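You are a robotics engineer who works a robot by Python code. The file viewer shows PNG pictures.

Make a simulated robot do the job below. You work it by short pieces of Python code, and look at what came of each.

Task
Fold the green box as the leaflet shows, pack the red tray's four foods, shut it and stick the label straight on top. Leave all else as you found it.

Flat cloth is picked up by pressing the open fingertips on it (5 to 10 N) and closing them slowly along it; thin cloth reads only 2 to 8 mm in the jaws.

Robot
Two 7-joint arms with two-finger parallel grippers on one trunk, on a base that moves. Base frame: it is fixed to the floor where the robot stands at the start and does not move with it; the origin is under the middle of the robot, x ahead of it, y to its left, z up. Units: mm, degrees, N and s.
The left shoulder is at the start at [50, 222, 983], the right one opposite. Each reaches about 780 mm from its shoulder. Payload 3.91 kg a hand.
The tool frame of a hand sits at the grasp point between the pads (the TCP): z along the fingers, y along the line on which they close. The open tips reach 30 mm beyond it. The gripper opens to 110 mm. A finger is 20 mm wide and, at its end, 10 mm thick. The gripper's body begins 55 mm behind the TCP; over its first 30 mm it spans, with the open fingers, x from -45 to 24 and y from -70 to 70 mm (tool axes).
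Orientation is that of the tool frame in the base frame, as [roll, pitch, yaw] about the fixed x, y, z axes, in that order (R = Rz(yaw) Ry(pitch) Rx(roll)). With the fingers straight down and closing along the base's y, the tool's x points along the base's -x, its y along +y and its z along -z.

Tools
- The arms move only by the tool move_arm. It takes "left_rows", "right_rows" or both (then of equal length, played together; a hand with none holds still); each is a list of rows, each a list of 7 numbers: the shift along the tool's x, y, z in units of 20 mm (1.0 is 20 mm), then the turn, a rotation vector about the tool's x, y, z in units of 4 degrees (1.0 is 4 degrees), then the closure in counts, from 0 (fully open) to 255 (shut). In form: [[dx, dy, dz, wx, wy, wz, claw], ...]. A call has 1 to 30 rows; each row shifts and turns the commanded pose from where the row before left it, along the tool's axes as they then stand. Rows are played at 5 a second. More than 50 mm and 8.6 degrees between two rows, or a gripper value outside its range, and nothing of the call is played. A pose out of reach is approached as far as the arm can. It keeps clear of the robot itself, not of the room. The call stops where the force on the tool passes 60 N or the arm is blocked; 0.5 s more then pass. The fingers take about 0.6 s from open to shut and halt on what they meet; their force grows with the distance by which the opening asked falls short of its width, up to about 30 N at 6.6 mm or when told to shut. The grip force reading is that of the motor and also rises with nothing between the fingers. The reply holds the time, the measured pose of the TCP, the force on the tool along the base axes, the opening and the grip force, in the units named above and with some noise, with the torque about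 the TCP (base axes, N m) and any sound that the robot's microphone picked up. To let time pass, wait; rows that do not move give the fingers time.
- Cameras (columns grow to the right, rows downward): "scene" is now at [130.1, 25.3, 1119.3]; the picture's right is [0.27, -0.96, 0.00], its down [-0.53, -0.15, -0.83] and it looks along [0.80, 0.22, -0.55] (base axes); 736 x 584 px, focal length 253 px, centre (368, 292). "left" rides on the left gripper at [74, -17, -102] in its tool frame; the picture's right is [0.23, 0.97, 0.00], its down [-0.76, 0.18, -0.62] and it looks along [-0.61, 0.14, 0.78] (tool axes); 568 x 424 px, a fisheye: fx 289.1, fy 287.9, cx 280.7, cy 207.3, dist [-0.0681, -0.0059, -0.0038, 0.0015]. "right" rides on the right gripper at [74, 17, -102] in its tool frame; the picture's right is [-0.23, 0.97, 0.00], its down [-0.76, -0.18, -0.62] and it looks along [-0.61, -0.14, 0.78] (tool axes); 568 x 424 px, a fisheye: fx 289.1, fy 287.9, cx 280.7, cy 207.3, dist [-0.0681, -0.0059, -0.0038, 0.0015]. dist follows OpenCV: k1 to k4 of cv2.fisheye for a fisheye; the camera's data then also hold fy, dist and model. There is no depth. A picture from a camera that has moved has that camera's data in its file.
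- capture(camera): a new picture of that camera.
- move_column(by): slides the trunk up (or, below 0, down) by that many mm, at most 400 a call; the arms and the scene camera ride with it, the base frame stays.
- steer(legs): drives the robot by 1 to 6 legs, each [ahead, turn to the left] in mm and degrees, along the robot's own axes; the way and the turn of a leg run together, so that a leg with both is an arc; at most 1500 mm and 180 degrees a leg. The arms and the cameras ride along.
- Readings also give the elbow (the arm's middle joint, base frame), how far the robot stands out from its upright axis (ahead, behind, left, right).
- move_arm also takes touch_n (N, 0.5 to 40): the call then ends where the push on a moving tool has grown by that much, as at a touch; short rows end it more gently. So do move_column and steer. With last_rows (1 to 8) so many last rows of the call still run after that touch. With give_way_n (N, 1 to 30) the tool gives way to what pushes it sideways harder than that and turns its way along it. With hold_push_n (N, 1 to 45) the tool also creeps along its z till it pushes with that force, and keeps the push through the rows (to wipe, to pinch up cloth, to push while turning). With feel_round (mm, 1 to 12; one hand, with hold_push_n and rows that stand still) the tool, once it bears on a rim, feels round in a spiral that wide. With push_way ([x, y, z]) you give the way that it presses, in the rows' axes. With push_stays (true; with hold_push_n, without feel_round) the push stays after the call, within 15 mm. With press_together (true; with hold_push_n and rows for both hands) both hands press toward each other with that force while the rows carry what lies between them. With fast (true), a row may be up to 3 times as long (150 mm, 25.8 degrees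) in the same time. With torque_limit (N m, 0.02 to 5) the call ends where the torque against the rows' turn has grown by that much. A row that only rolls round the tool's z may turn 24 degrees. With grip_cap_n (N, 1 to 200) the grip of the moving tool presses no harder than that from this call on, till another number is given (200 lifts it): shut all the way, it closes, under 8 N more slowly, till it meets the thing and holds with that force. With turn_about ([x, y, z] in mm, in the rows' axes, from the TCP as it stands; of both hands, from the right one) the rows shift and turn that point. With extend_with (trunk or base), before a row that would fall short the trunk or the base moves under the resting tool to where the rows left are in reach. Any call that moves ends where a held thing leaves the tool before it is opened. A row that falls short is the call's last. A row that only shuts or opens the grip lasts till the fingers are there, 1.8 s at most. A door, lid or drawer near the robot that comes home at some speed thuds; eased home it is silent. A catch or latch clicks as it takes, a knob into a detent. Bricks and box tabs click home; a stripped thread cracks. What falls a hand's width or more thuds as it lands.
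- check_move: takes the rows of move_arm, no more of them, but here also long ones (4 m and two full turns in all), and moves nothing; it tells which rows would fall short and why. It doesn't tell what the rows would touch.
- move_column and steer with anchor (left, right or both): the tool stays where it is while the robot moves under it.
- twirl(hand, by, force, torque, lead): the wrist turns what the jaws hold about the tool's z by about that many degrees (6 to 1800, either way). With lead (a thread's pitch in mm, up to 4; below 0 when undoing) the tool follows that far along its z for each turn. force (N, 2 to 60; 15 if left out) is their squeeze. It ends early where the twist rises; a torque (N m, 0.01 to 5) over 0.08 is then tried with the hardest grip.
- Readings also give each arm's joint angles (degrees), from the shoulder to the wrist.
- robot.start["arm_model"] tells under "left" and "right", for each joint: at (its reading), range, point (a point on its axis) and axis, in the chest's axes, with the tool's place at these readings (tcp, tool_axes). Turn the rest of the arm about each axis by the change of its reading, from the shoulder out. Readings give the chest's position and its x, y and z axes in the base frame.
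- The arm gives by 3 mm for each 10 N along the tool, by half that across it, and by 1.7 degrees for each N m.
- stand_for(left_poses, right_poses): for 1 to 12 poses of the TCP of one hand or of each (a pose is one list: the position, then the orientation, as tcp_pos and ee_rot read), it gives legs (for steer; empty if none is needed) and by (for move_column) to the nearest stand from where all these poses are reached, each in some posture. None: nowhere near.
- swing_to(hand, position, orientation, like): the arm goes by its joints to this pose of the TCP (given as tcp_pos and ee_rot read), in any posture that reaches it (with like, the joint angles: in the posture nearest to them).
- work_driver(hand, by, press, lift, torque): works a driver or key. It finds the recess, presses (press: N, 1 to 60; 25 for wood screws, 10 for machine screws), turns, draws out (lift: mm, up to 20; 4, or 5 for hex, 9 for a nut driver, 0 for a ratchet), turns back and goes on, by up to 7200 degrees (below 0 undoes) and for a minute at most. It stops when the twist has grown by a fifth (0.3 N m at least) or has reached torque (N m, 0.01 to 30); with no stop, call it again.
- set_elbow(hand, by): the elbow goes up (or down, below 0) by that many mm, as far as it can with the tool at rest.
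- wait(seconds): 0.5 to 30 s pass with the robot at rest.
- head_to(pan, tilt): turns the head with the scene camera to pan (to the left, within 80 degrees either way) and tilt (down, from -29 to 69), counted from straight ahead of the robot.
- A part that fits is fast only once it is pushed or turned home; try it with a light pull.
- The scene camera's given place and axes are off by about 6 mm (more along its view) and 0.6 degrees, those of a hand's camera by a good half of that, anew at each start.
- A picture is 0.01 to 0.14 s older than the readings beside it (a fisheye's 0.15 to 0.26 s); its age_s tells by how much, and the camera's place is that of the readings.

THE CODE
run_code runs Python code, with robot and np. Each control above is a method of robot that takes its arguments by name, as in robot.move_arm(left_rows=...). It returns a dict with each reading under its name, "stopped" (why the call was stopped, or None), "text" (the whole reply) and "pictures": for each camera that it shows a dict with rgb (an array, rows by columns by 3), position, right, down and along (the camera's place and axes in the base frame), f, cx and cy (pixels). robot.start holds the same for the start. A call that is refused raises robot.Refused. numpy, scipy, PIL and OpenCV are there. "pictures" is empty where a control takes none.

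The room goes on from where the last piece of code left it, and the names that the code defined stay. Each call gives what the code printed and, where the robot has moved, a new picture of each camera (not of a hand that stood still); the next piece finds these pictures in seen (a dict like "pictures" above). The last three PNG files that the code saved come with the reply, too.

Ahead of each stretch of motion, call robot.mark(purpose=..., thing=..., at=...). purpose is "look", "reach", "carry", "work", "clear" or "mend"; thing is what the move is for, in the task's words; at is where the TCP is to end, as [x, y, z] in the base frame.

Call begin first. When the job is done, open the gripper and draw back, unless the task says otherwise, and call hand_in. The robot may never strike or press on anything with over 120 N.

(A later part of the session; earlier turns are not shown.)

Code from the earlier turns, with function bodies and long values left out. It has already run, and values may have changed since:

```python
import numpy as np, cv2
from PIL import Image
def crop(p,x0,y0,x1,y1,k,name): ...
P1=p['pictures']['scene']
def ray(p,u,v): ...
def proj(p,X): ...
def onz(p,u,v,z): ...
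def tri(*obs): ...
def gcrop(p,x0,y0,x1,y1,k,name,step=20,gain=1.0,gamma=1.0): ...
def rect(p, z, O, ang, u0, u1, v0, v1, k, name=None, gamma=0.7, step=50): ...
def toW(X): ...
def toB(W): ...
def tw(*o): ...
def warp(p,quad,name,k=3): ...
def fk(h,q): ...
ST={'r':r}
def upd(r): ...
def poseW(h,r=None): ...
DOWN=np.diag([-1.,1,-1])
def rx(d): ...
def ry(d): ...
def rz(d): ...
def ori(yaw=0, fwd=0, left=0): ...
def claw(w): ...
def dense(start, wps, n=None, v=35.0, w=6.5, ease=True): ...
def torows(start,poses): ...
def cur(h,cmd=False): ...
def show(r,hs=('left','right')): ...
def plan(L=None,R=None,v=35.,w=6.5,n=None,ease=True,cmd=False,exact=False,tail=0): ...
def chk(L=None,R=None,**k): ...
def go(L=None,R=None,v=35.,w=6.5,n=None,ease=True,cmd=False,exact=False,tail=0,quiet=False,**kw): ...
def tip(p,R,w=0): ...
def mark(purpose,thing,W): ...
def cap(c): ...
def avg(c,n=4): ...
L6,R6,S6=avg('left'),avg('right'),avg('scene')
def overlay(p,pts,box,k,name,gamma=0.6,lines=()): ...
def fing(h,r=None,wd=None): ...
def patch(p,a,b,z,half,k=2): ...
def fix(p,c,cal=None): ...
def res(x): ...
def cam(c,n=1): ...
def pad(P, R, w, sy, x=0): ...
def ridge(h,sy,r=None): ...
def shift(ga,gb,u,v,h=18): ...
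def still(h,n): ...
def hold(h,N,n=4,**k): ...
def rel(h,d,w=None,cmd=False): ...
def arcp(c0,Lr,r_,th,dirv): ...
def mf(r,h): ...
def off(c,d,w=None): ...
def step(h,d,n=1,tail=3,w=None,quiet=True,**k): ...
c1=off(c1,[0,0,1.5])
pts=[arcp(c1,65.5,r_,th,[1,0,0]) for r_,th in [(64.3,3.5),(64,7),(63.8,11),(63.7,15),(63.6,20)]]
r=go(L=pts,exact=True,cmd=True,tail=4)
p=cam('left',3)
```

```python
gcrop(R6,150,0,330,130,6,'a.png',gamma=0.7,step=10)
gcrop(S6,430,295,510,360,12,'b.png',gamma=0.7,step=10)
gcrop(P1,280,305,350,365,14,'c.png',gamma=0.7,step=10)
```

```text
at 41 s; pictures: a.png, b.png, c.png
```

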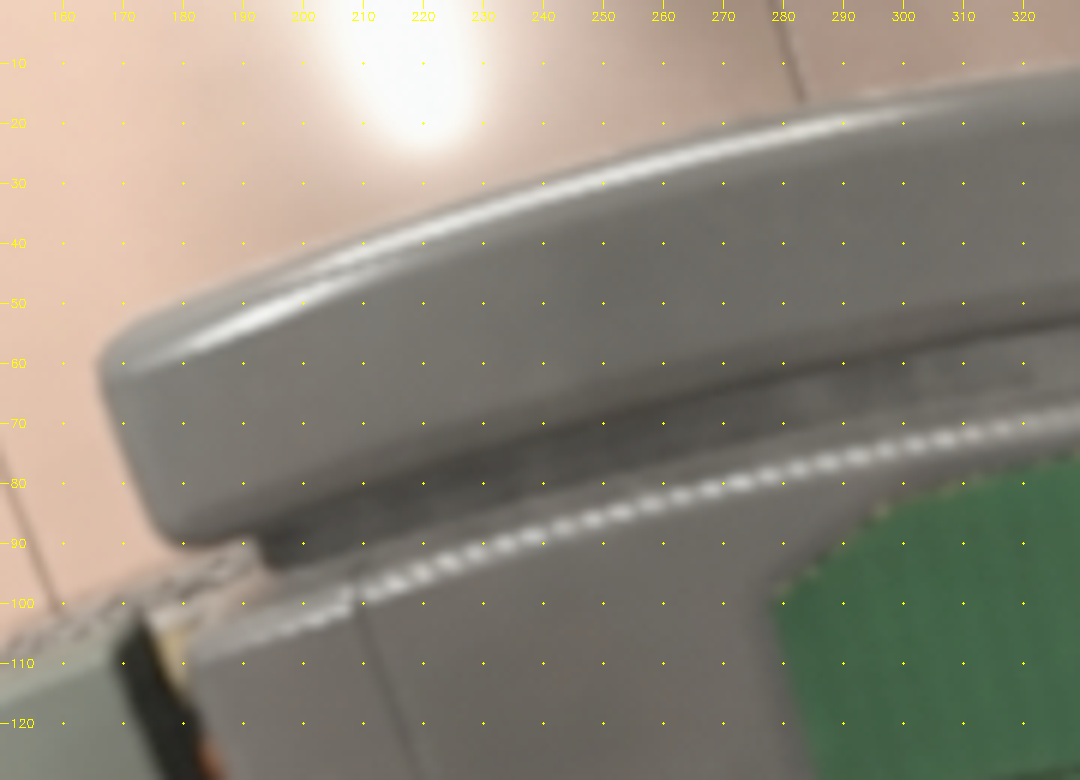

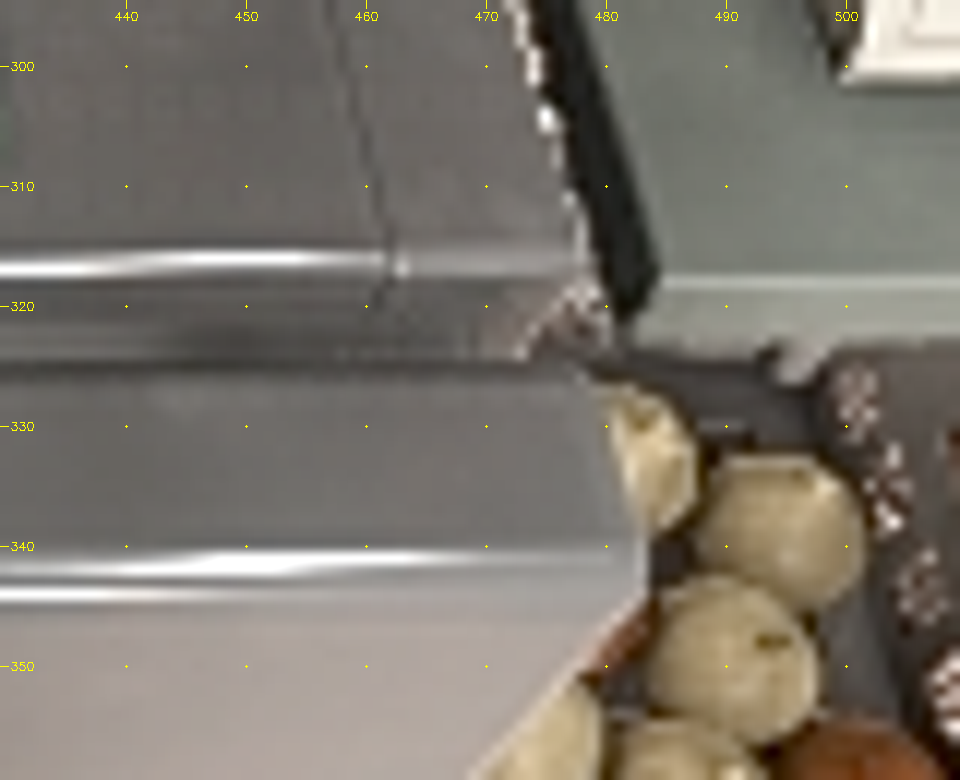

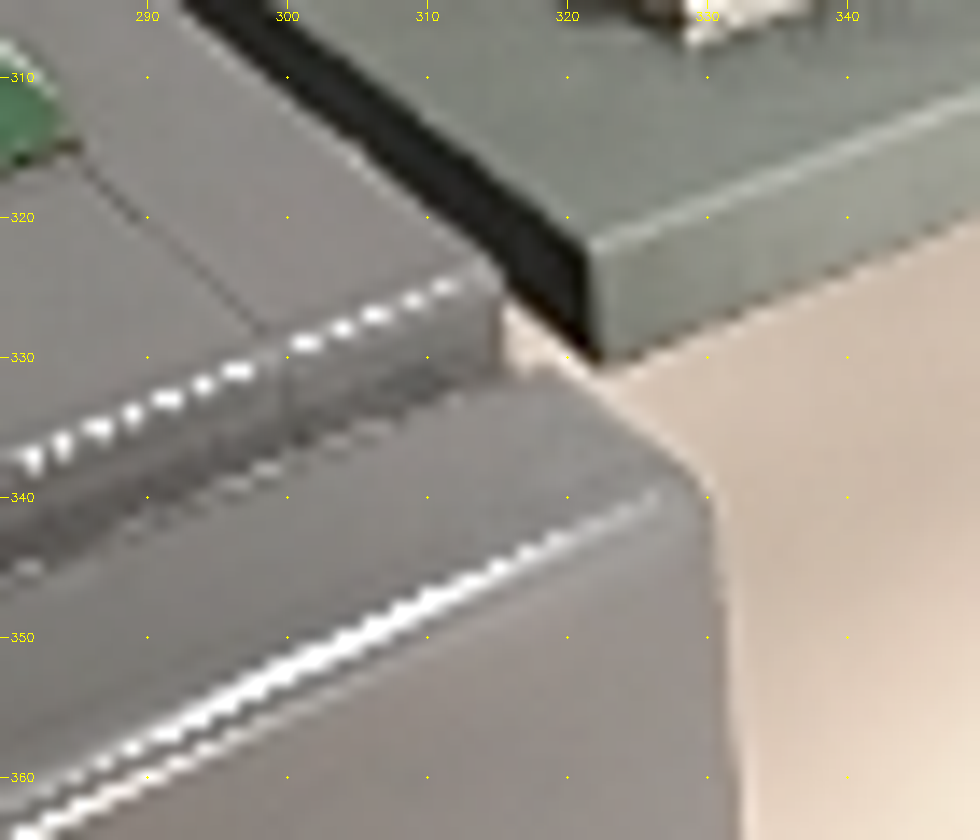

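```python
R6f,S6f,P1f,L6f=fix(R6,'right'),fix(S6,'scene'),fix(P1,'scene'),fix(L6,'left')
print('door front',tw((R6f,169,60),(S6f,482,341.5),(P1f,328,339.5)))
print('door rear',tw((R6f,179,87),(S6f,477,326.5),(P1f,318,331.5)))
print('top corner',tw((R6f,182,109),(S6f,478,316),(P1f,314,324)))
print('shelf corner',tw((R6f,168,108),(S6f,484.5,318),(P1f,321.5,322.3)))
```

```text
door front (array([ 470.7, -275.5,  841.8]), [0.5, 0.7, 0.2])
door rear (array([ 505.8, -273.4,  843.6]), [0.3, 0.2, 0.3])
top corner (array([ 531. , -278.9,  847.4]), [0.9, 1.6, 0.7])
shelf corner (array([ 524.1, -292.7,  849.4]), [0.2, 0.2, 0.1])
at 41 s; pictures: none, as the robot has not moved
```

```python
RL30=ori(yaw=-90,fwd=30)
Lw=[pad([430,85,885],RL30,70,-1),pad([425,85,836],RL30,70,-1)]
chk(Lw,cmd=True)
chk(Lw+[pad([452,85,836],RL30,70,-1),pad([490,85,895],RL30,70,-1),pad([545,85,890],RL30,70,-1)],[tip([602,-89,852],DOWN,110)])
```

```text
check(7): every row is in reach
check(11): every row is in reach
at 41 s; pictures: scene
```

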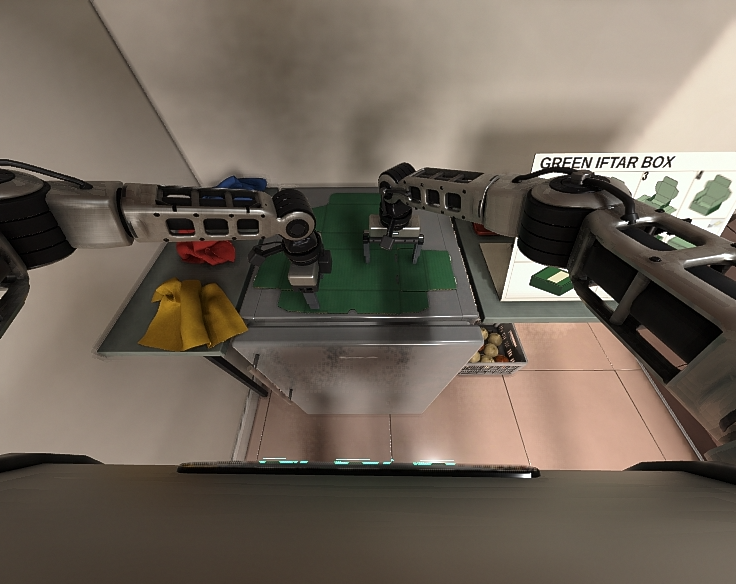

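```python
Lw=[pad([430,72,885],RL30,70,-1),pad([425,70,836],RL30,70,-1)]
mark("reach","green box front wall",Lw[-1][0])
go(Lw,cmd=True,quiet=True)
c=cur('right'); tg=(c[0]+[-88,-16,0],rz(1.0)@c[1],110)
mark("work","green box",tg[0])
r=go(R=[tg],v=16,hold_push_n=12,push_stays=True); show(r,('left',))
rect(cam('scene',3),851.7,(0,0),15.6,420,950,-290,290,2.0,'c.png',gamma=0.6);
rect(cam('left',3),851.7,(0,0),15.6,400,600,-40,190,5,'a.png',gamma=0.5,step=10);
```

```text
R tcp [ 606.8 -106.2  882.2] tip [ 607.1 -106.1  852.2] z [0.01, 0.0, -1.0] F [ 3.8 -0.1 12.2] w 110.2 g 0.1 elb [ 464. -339. 1175.] q [  79.   20. -105.   80.  -98.   69. -118.]
  > right joints allow a turn about the tool's z of: [290.0, -50.0]
L tcp [442.4  70.4 880.5] tip [457.4  70.3 854.5] z [0.5, -0.0, -0.87] F [ 0.  -0.6  0.7] w 70.6 g 0.1 elb [ 430.  332. 1137.] q [  70.   32. -120.  132.   21.  -86.   25.]
  > right joints allow a turn about the tool's z of: [290.0, -50.0]
at 46 s; pictures: scene, right, left, c.png, a.png
```

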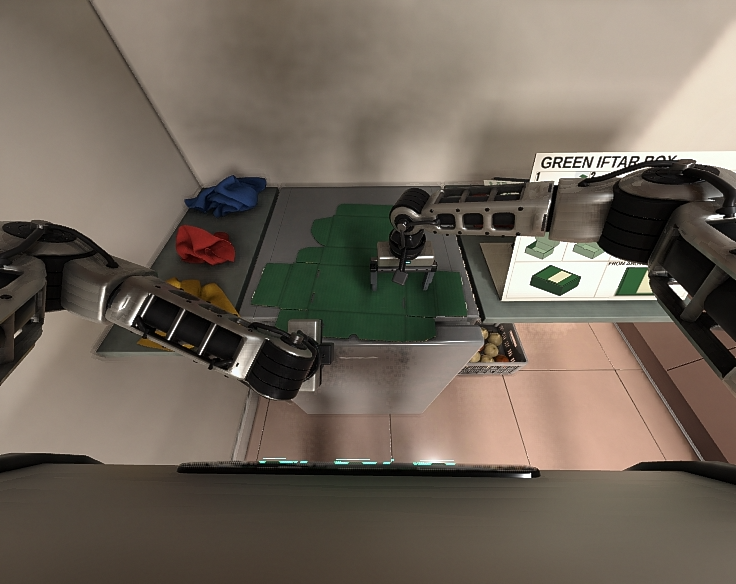

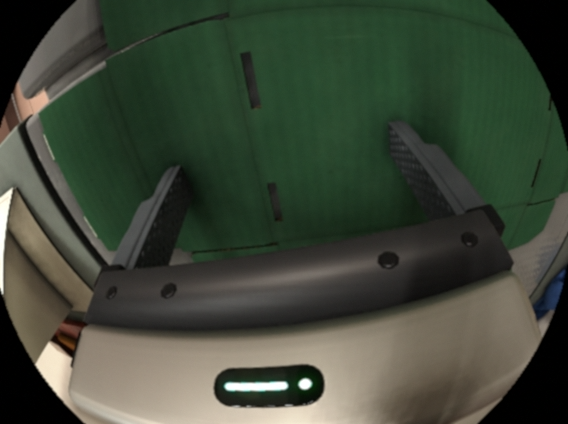

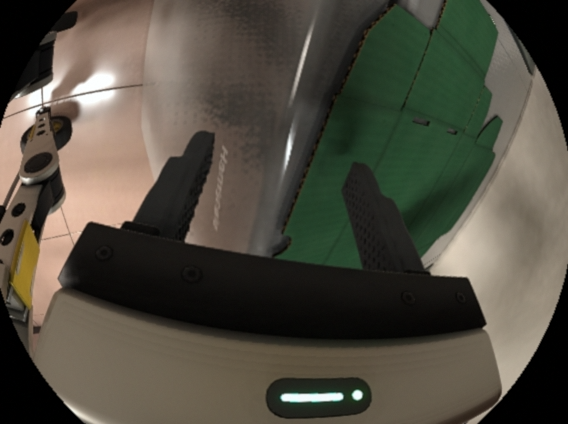

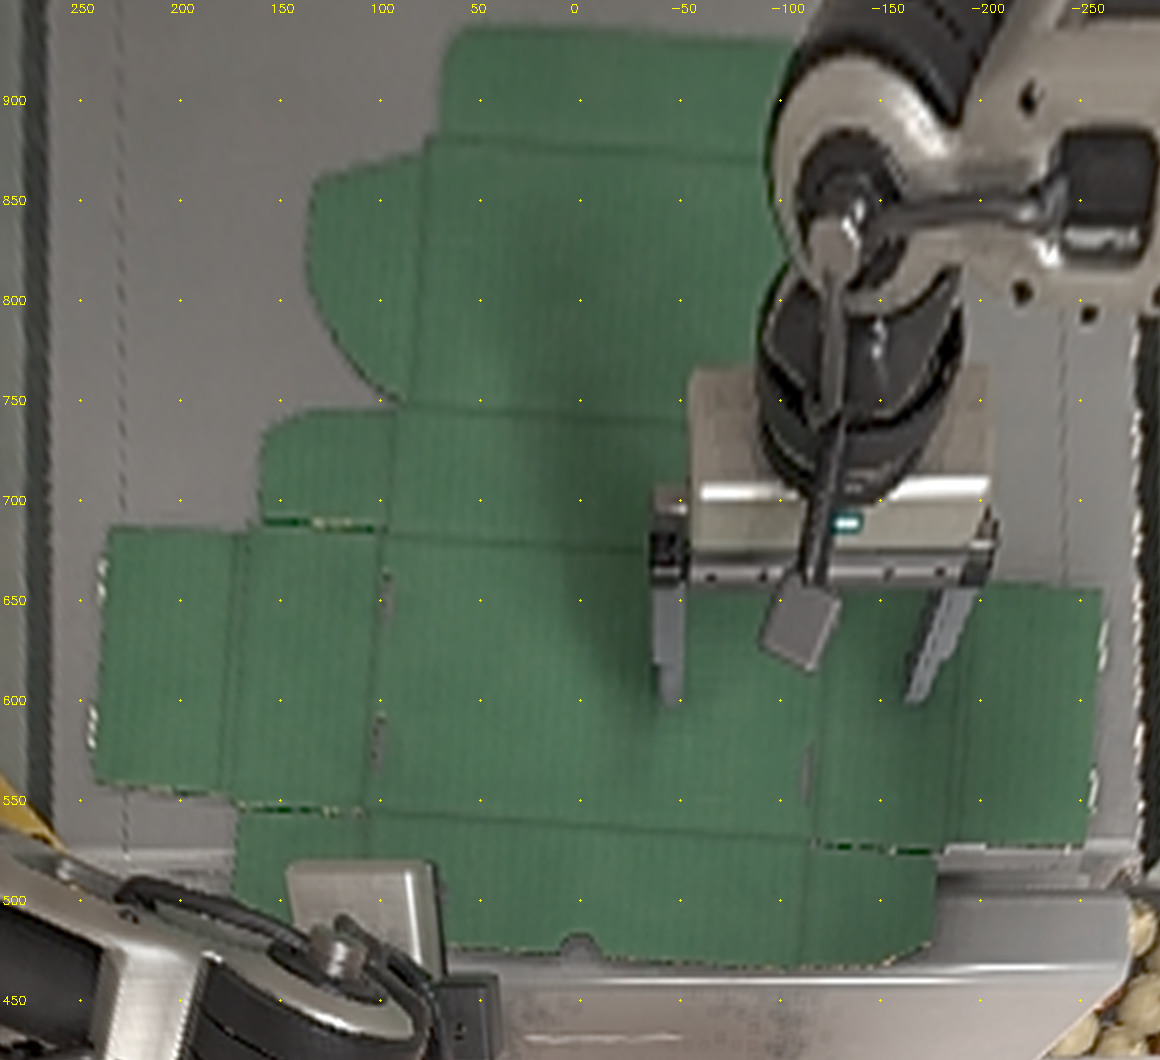

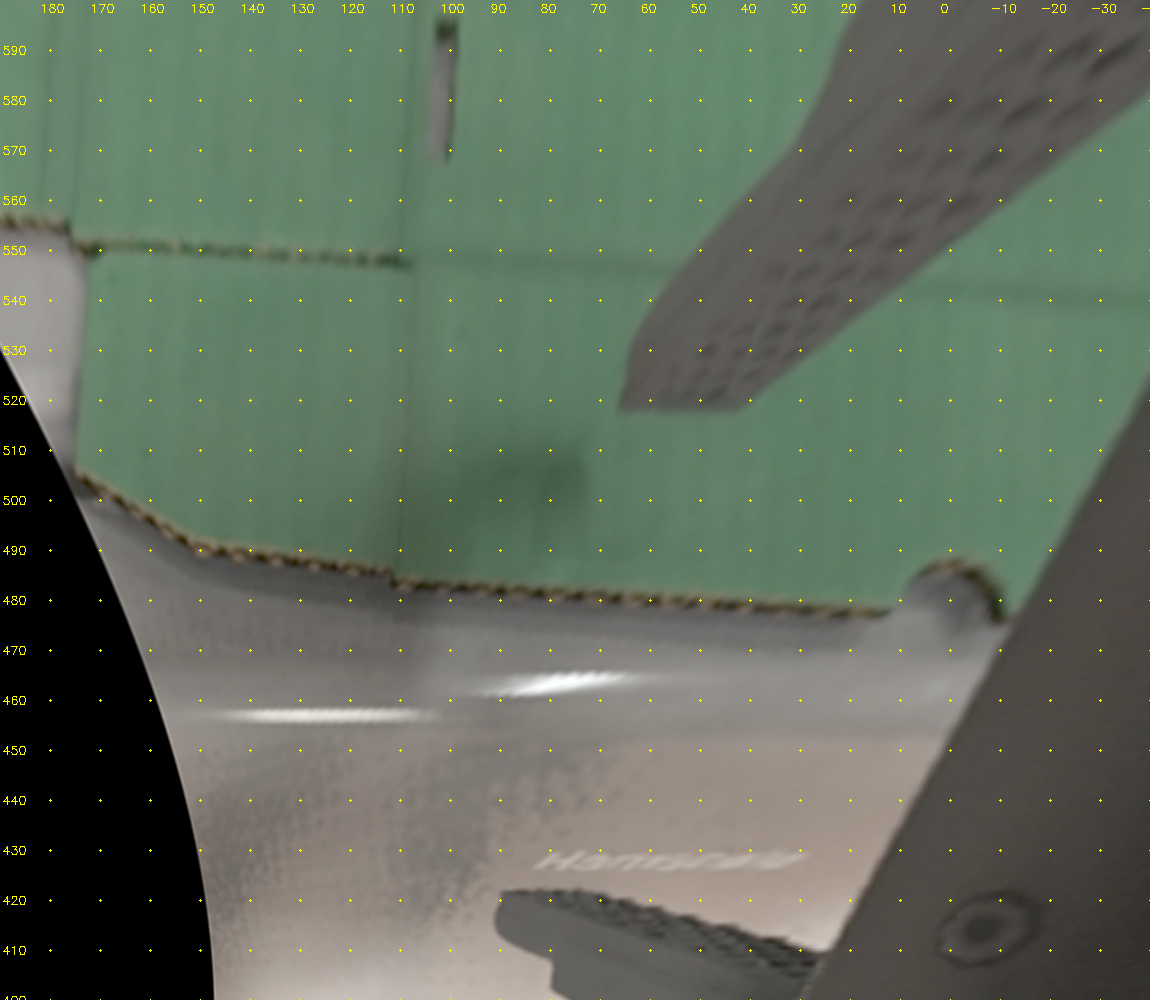

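```python
c=cur('right'); tg=(c[0]+[-32,-8,0],rz(5.0)@c[1],110)
mark("work","green box",tg[0])
r=go(R=[tg],v=6,hold_push_n=18,push_stays=True)
rect(cam('scene',3),851.7,(0,0),15.6,420,950,-290,290,2.0,'c.png',gamma=0.6);
rect(cam('left',3),851.7,(0,0),15.6,400,600,-40,190,5,'a.png',gamma=0.5,step=10);
```

```text
R tcp [ 576.9 -113.8  882. ] tip [ 577.6 -113.7  852. ] z [0.02, 0.0, -1.0] F [ 6.7  1.  17.6] w 109.6 g 0.0 elb [ 455. -357. 1175.] q [  80.   24. -107.   90. -101.   69. -116.]
  > right joints allow a turn about the tool's z of: [320.0, -50.0]
at 48 s; pictures: scene, right, c.png, a.png
```

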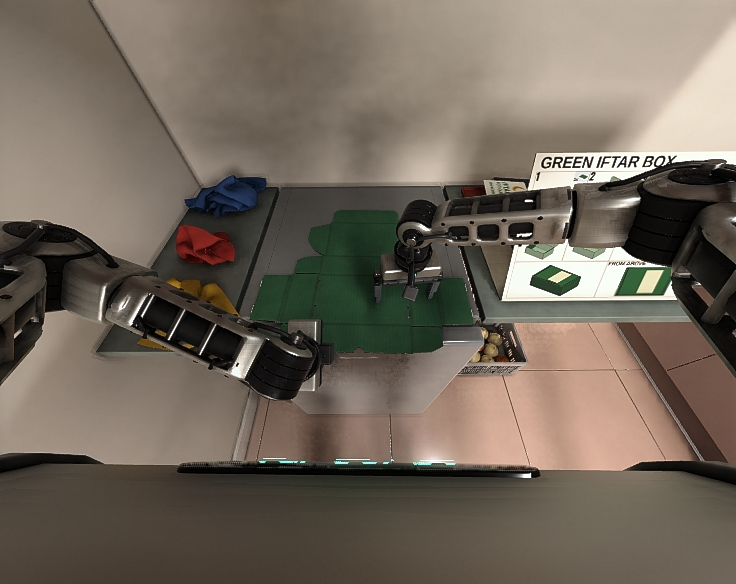

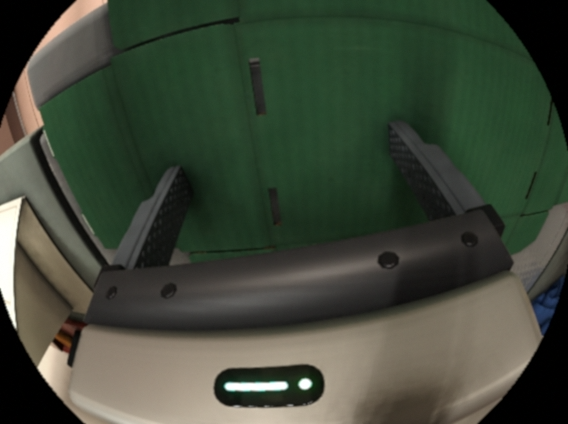

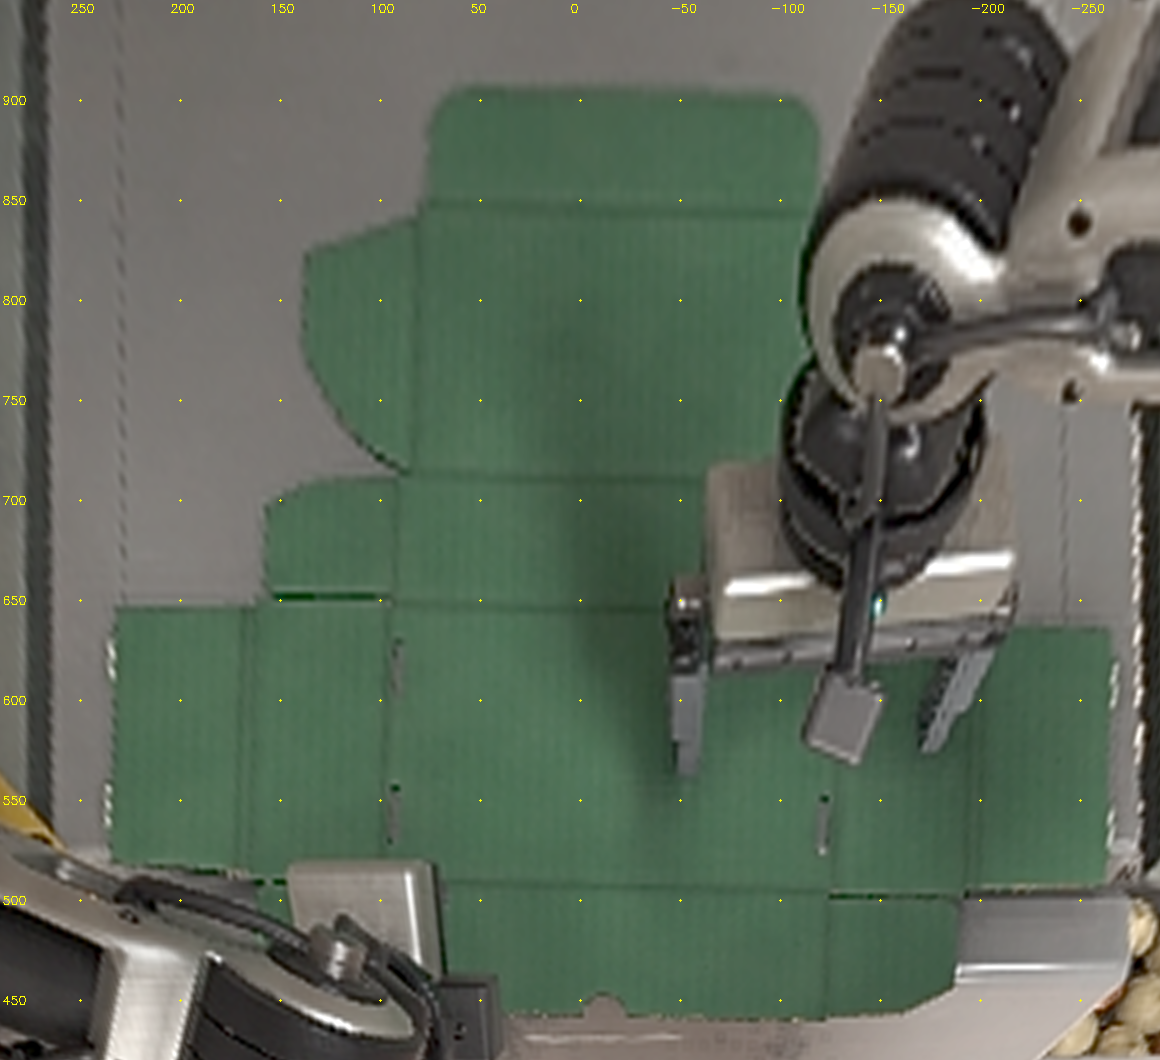

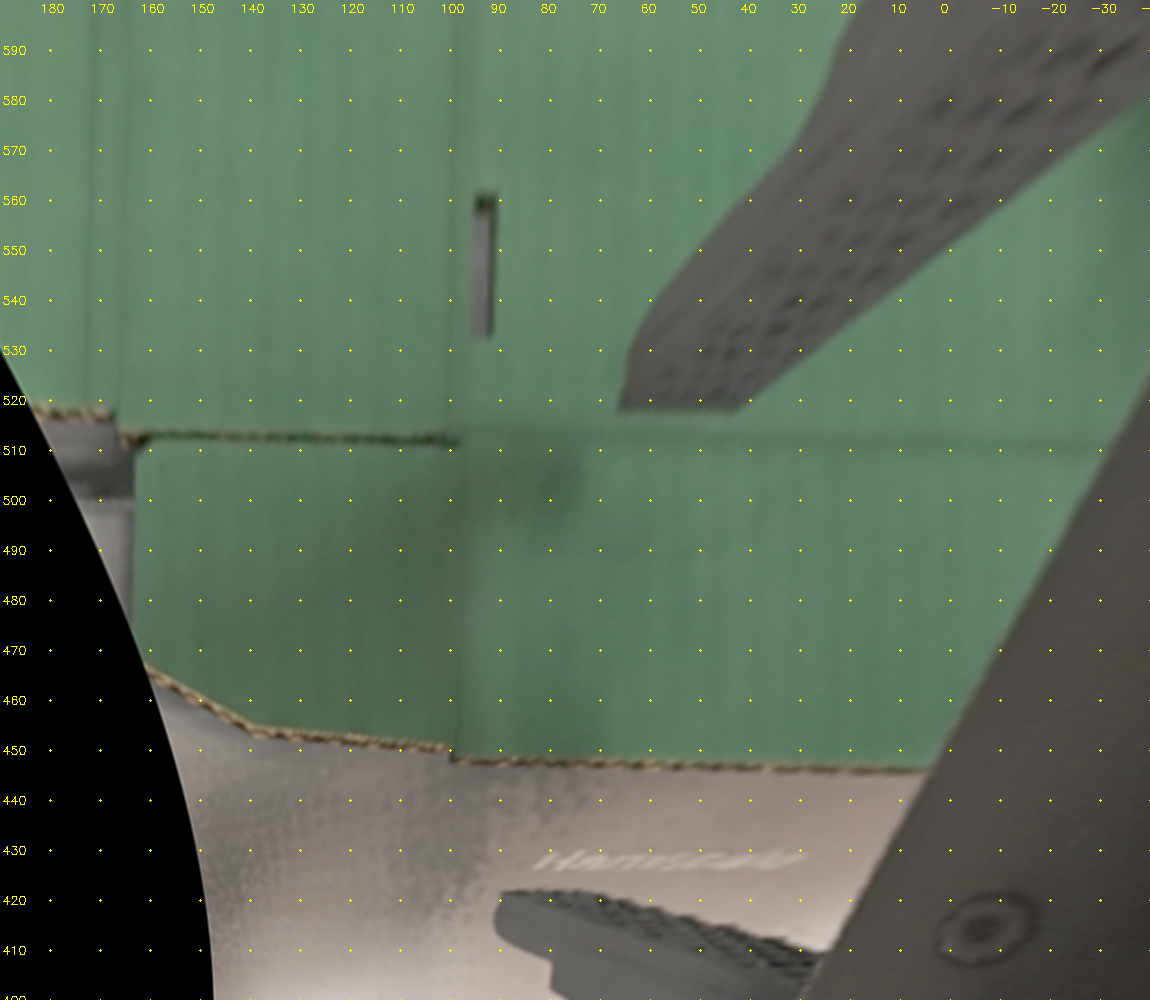

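```python
C=511.;Z=851.
def fw(th):
    t=np.radians(th)
    if th<=60: P=np.array([C-65*np.cos(t)+16*.5+1.5*.866,70,Z+65*np.sin(t)-16*.866+1.5*.5])
    else: P=np.array([C-49*np.cos(t),70,Z+49*np.sin(t)])
    return pad(P,RL30,70,-1)
mark("work","green box front wall",fw(60)[0])
hold('right',22,2)
go(L=[pad([447,70,833],RL30,70,-1),fw(0),fw(4),fw(8)],v=8,cmd=True,tail=4,quiet=True); r=ST['r']; print(8,mf(r,'left'),mf(r,'right'))
go(L=[fw(t) for t in (12,16,20,25,30)],exact=True,cmd=True,tail=4,quiet=True); r=ST['r']; print(30,mf(r,'left'),mf(r,'right'))
```

```text
R tcp [ 576.8 -113.8  881.9] tip [ 577.5 -113.7  851.9] z [0.02, 0.0, -1.0] F [ 7.4  0.9 22.4] w 109.6 g 0.0 elb [ 455. -357. 1175.] q [  80.   24. -107.   90. -101.   69. -116.]
  > right joints allow a turn about the tool's z of: [320.0, -50.0]
8 [-4.3  0.4 -2.4] [ 6.7  0.6 21.7]
30 [-5.2  1.9 -2.4] [ 7.2  0.7 21.7]
at 52 s; pictures: scene, left
```

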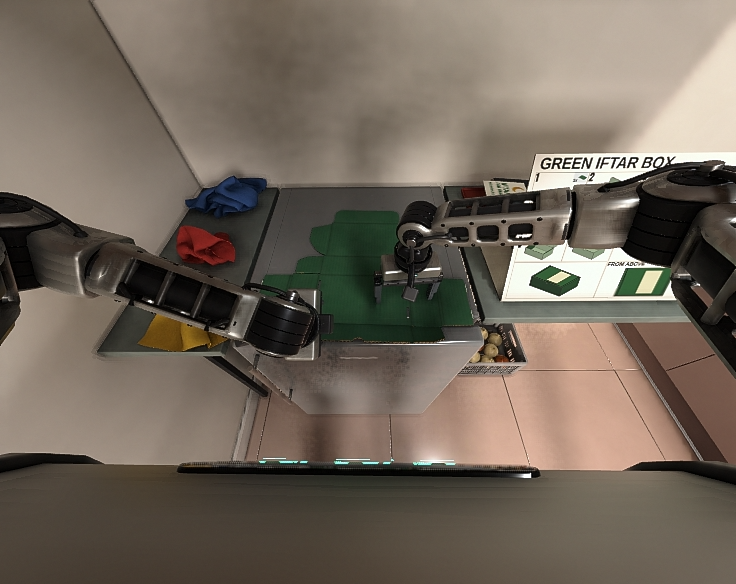

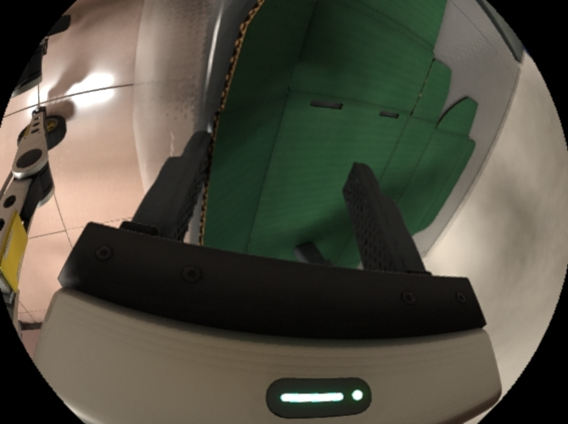

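```python
rect(cam('scene',3),851.7,(0,0),15.6,420,950,-290,290,2.0,'c.png',gamma=0.6);
gcrop(cam('right',2),0,0,568,300,2,'a.png',gamma=0.6,step=0)
gcrop(cam('left',2),130,0,568,300,2.5,'b.png',gamma=0.6,step=0)
```

```text
at 52 s; pictures: c.png, a.png, b.png
```

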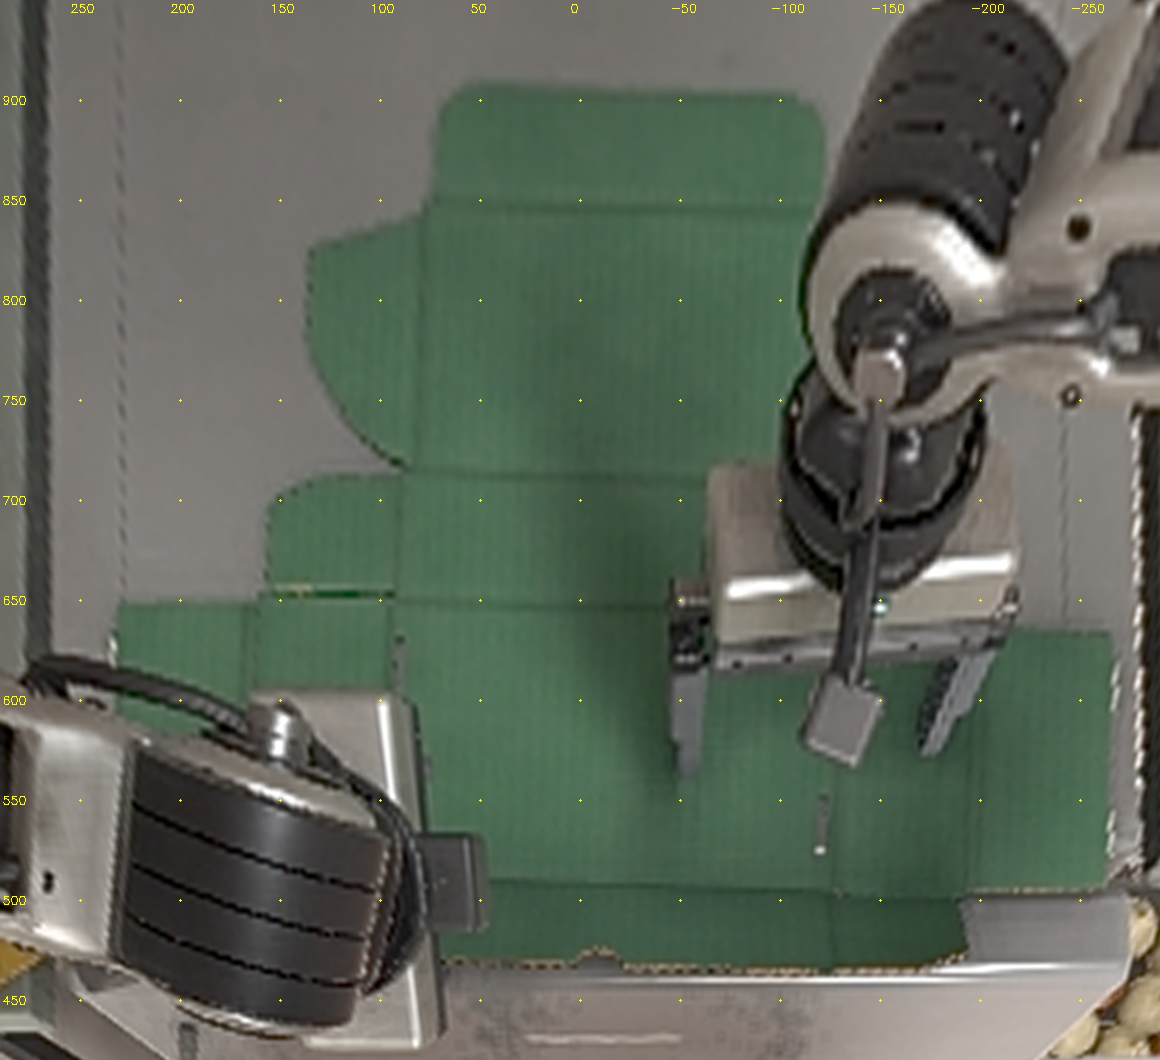

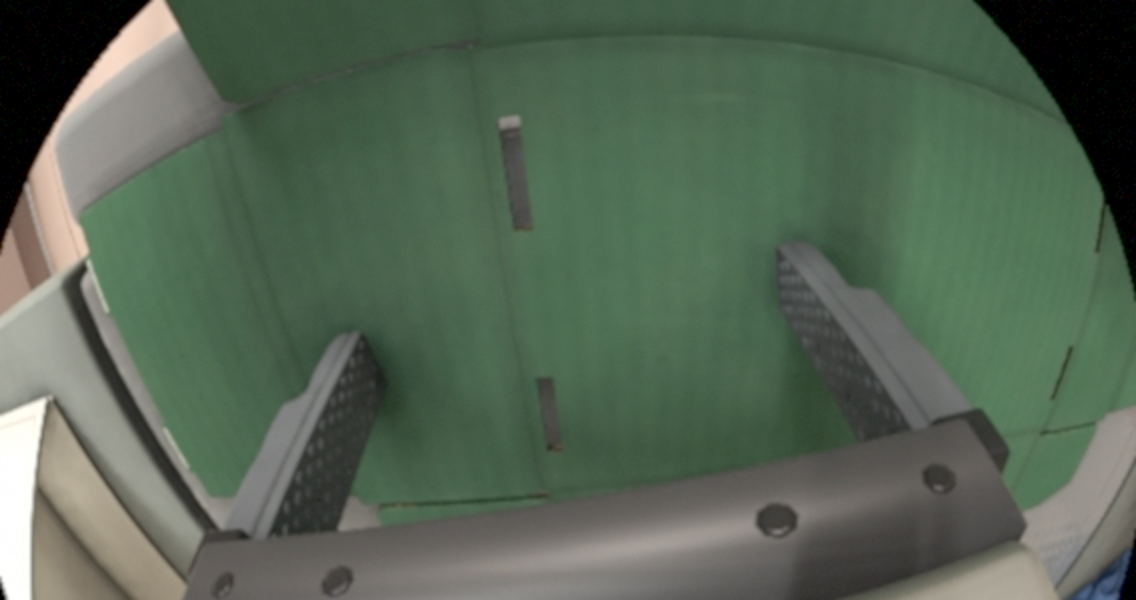

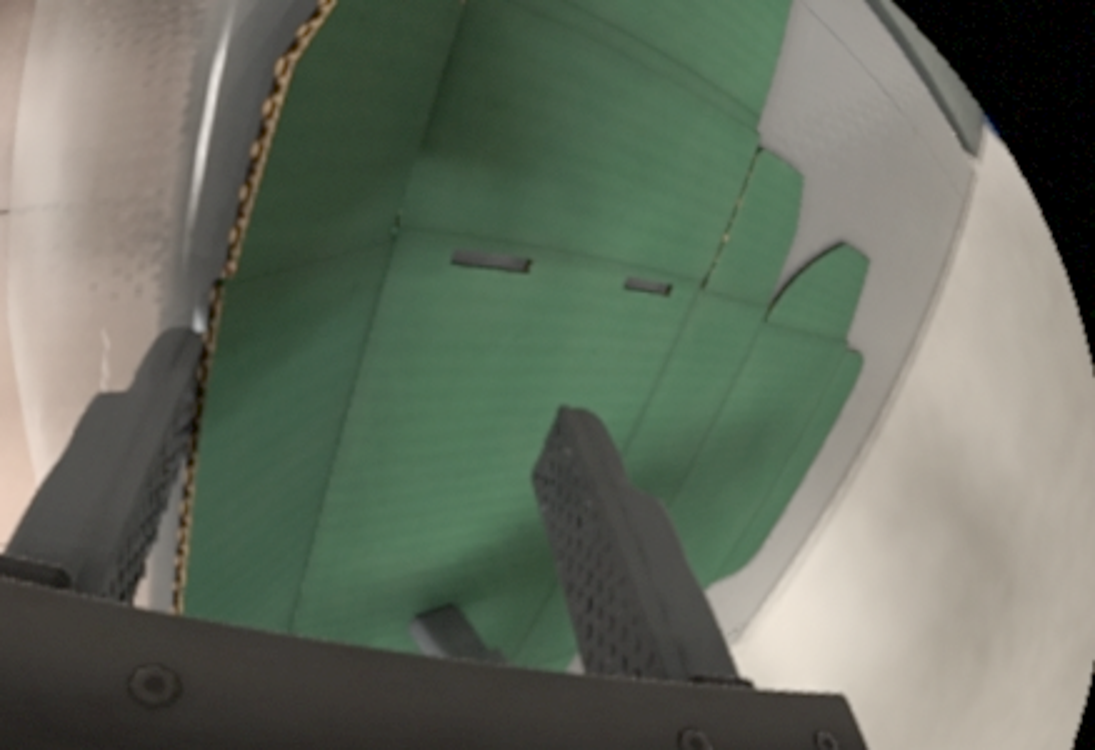

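```python
C=512.
mark("work","green box front wall",fw(105)[0])
hold('right',30,2)
go(L=[fw(t) for t in (36,42,48,54,60)],exact=True,cmd=True,tail=3,quiet=True); r=ST['r']; print(60,mf(r,'left'),mf(r,'right'))
go(L=[fw(t) for t in (68,75,82,90)],exact=True,cmd=True,tail=3,quiet=True); r=ST['r']; print(90,mf(r,'left'),mf(r,'right'))
go(L=[fw(t) for t in (98,105)],exact=True,cmd=True,tail=3,quiet=True); r=ST['r']; print(105,mf(r,'left'),mf(r,'right'),ridge('left',-1))
rect(cam('scene',3),851.7,(0,0),15.6,420,950,-290,290,2.0,'c.png',gamma=0.6);
```

```text
R tcp [ 576.8 -114.   881.8] tip [ 577.4 -113.9  851.8] z [0.02, 0.0, -1.0] F [ 4.5 -0.2 30. ] w 109.6 g 0.0 elb [ 455. -357. 1175.] q [  80.   24. -107.   89. -101.   68. -116.]
  > right joints allow a turn about the tool's z of: [320.0, -50.0]
60 [-4.6  0.  -1.9] [ 5.9 -1.  29.5]
90 [-4.3 -0.3 -1.6] [ 5.6 -0.5 29.9]
105 [-4.2 -1.1 -0.4] [ 5.7 -0.5 30. ] [521.7  70.3 898.4]
at 57 s; pictures: scene, left, c.png
```

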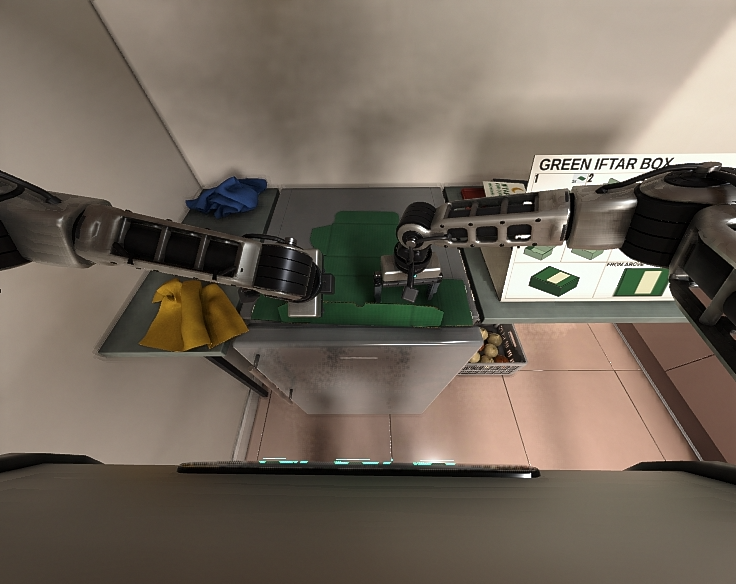

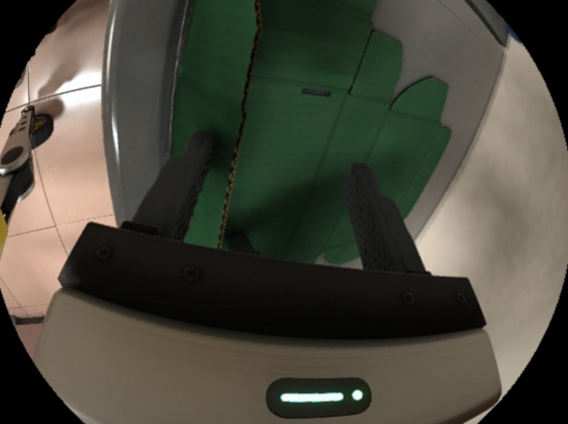

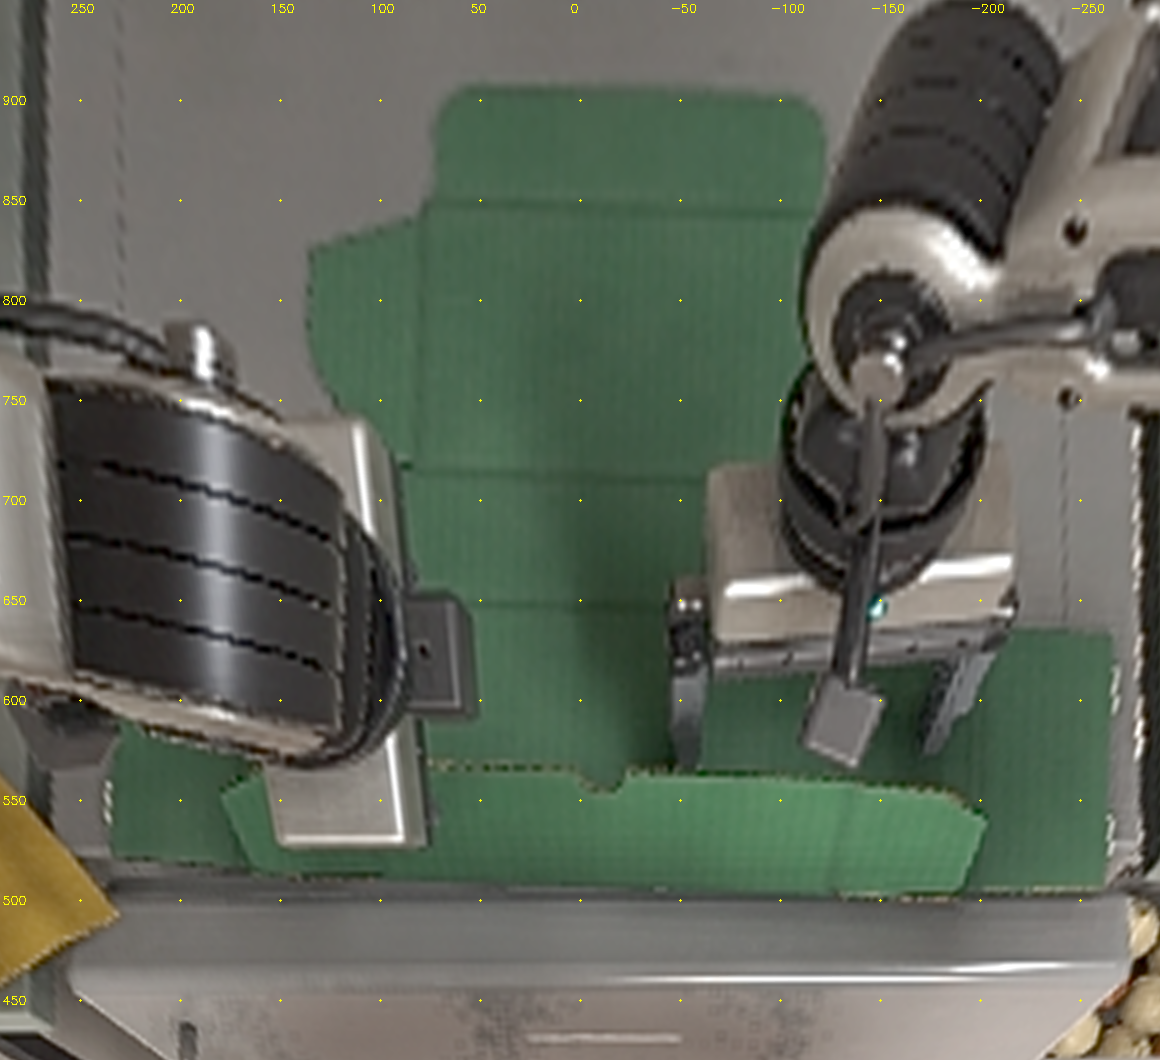

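```python
def wall_angle(p,C,b,u,v,Lw=65,sgn=1):
    best=min(np.arange(0,170,0.5),key=lambda th:np.min(np.linalg.norm(proj(p,toB(np.array([[C-sgn*Lw*np.cos(np.radians(th)),bb,851+Lw*np.sin(np.radians(th))] for bb in np.arange(-200,200,2.)])))-[u,v],axis=1)))
    return best
for t in (97,89,81):
    go(L=[fw(t)],exact=True,cmd=True,tail=3,quiet=True); r=ST['r']; f=mf(r,'left'); print(t,f,ridge('left',-1))
    if abs(f[0])<0.4: break
rect(cam('scene',3),851.7,(0,0),15.6,420,700,-290,290,2.0,'c.png',gamma=0.6);
```

```text
97 [-3.   0.2 -0.1] [516.9  70.6 899.5]
89 [-2.9  0.8  1.6] [509.8  70.7 899.9]
81 [-2.7  0.2 -0.1] [504.5  70.6 900.6]
at 60 s; pictures: scene, left, c.png
```

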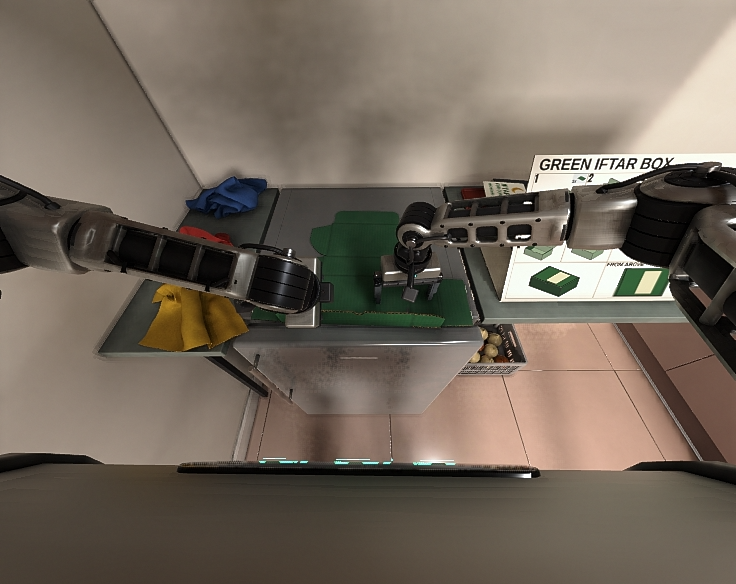

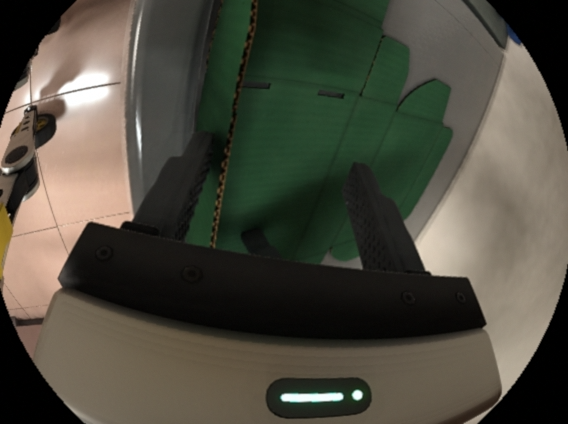

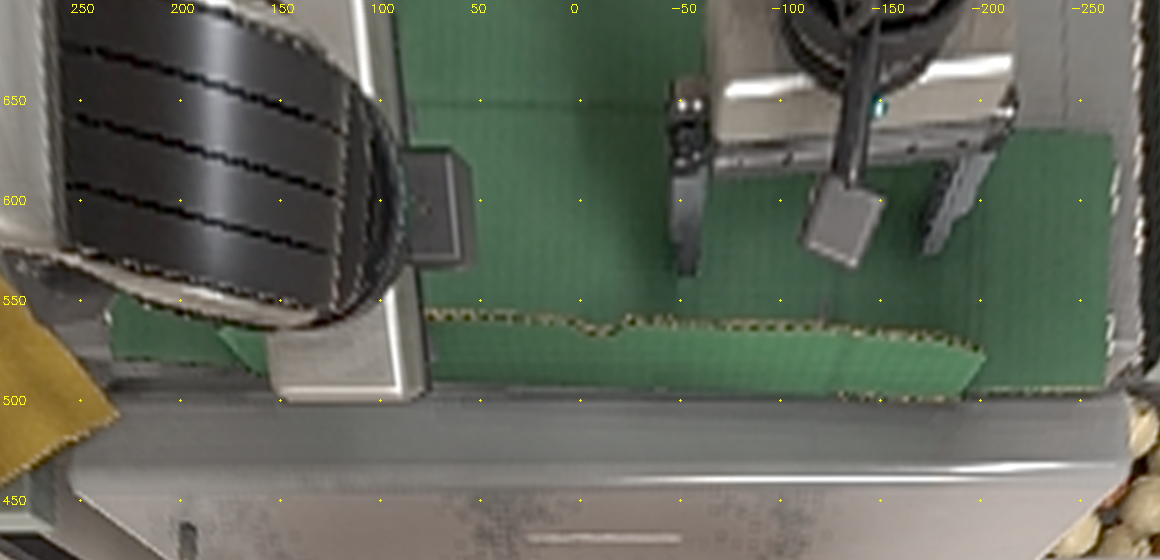

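```python
for t in (70,60,50,40,30,20):
    go(L=[fw(t)],exact=True,cmd=True,tail=3,quiet=True); r=ST['r']; f=mf(r,'left'); print(t,f,ridge('left',-1))
    if np.hypot(f[0],f[2])<0.45: break
rect(cam('scene',3),851.7,(0,0),15.6,420,700,-290,290,2.0,'c.png',gamma=0.6);
```

```text
70 [-1.8  0.7  0.3] [496.1  70.4 897.8]
60 [-1.  -0.1 -0.3] [490.   70.6 895.2]
50 [-0.2  0.  -0.3] [480.6  71.  888.7]
at 63 s; pictures: scene, left, c.png
```

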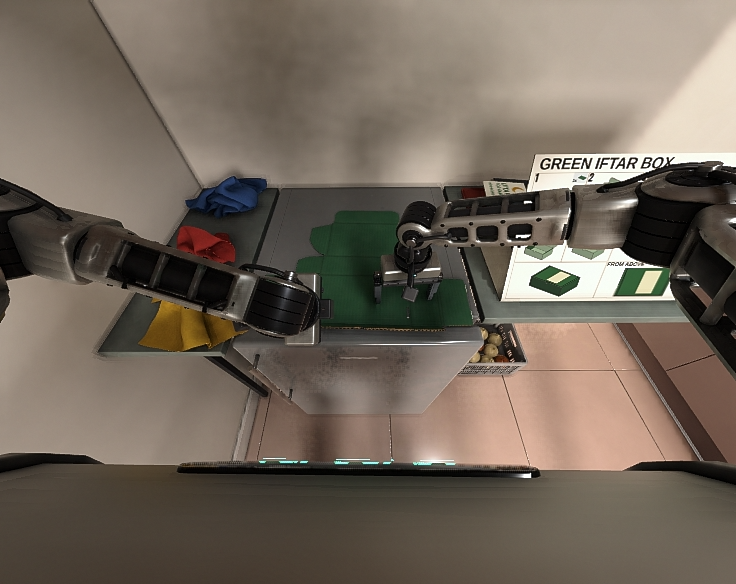

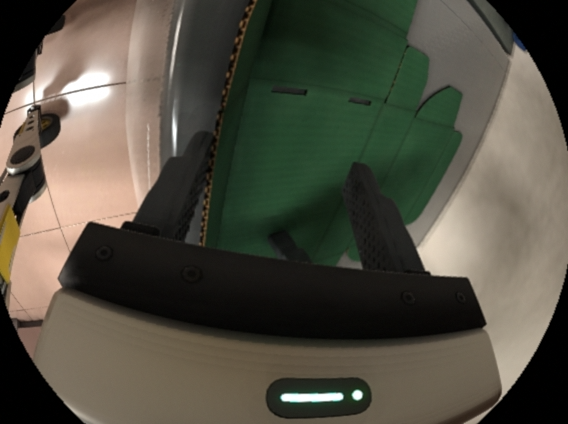

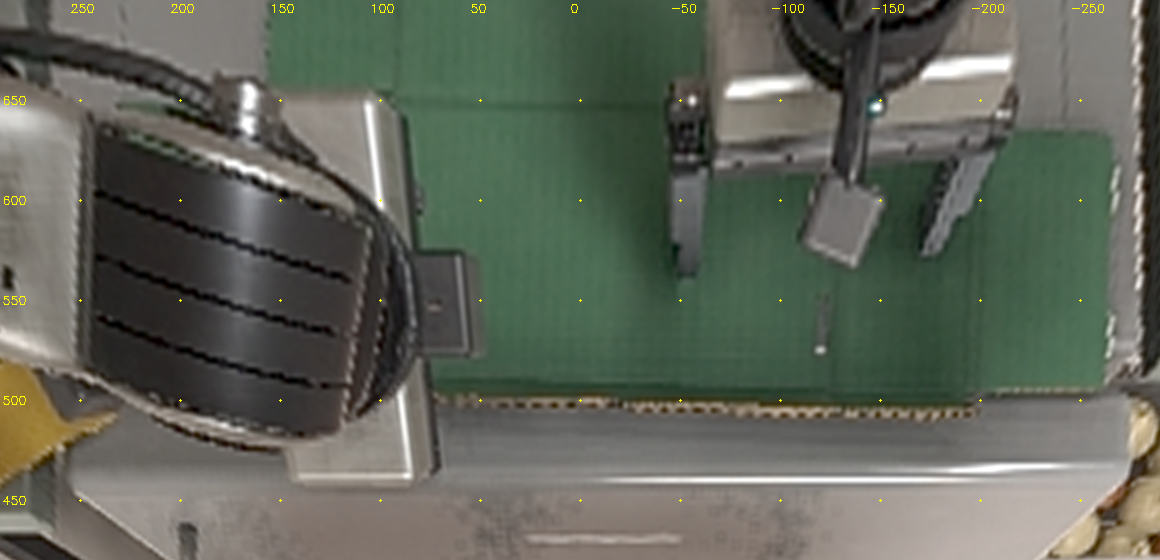

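```python
mark("work","green box front wall",fw(142)[0])
go(L=[fw(t) for t in (60,72,84,96,108,120,130,137,141)],exact=True,cmd=True,tail=4,quiet=True); r=ST['r']; print(mf(r,'left'),mf(r,'right'),ridge('left',-1))
pa=cam('scene',2); Image.fromarray(cap('left')['rgb']).save('a.png')
go(L=[fw(t) for t in (130,115,100,85,72)],exact=True,cmd=True,tail=3,quiet=True); r=ST['r']; print(mf(r,'left'),ridge('left',-1))
pb=cam('scene',2)
Image.fromarray(np.vstack([rect(q,851.7,(0,0),15.6,470,700,-290,290,2.0,None,gamma=0.6) for q in (pa,pb)])).save('c.png')
```

```text
[-6.7 -0.2  5.6] [ 6.3  0.1 29.3] [548.3  70.5 886.1]
[-0.4  0.2  0.1] [498.3  71.2 898.1]
at 67 s; pictures: scene, left, a.png, c.png
```

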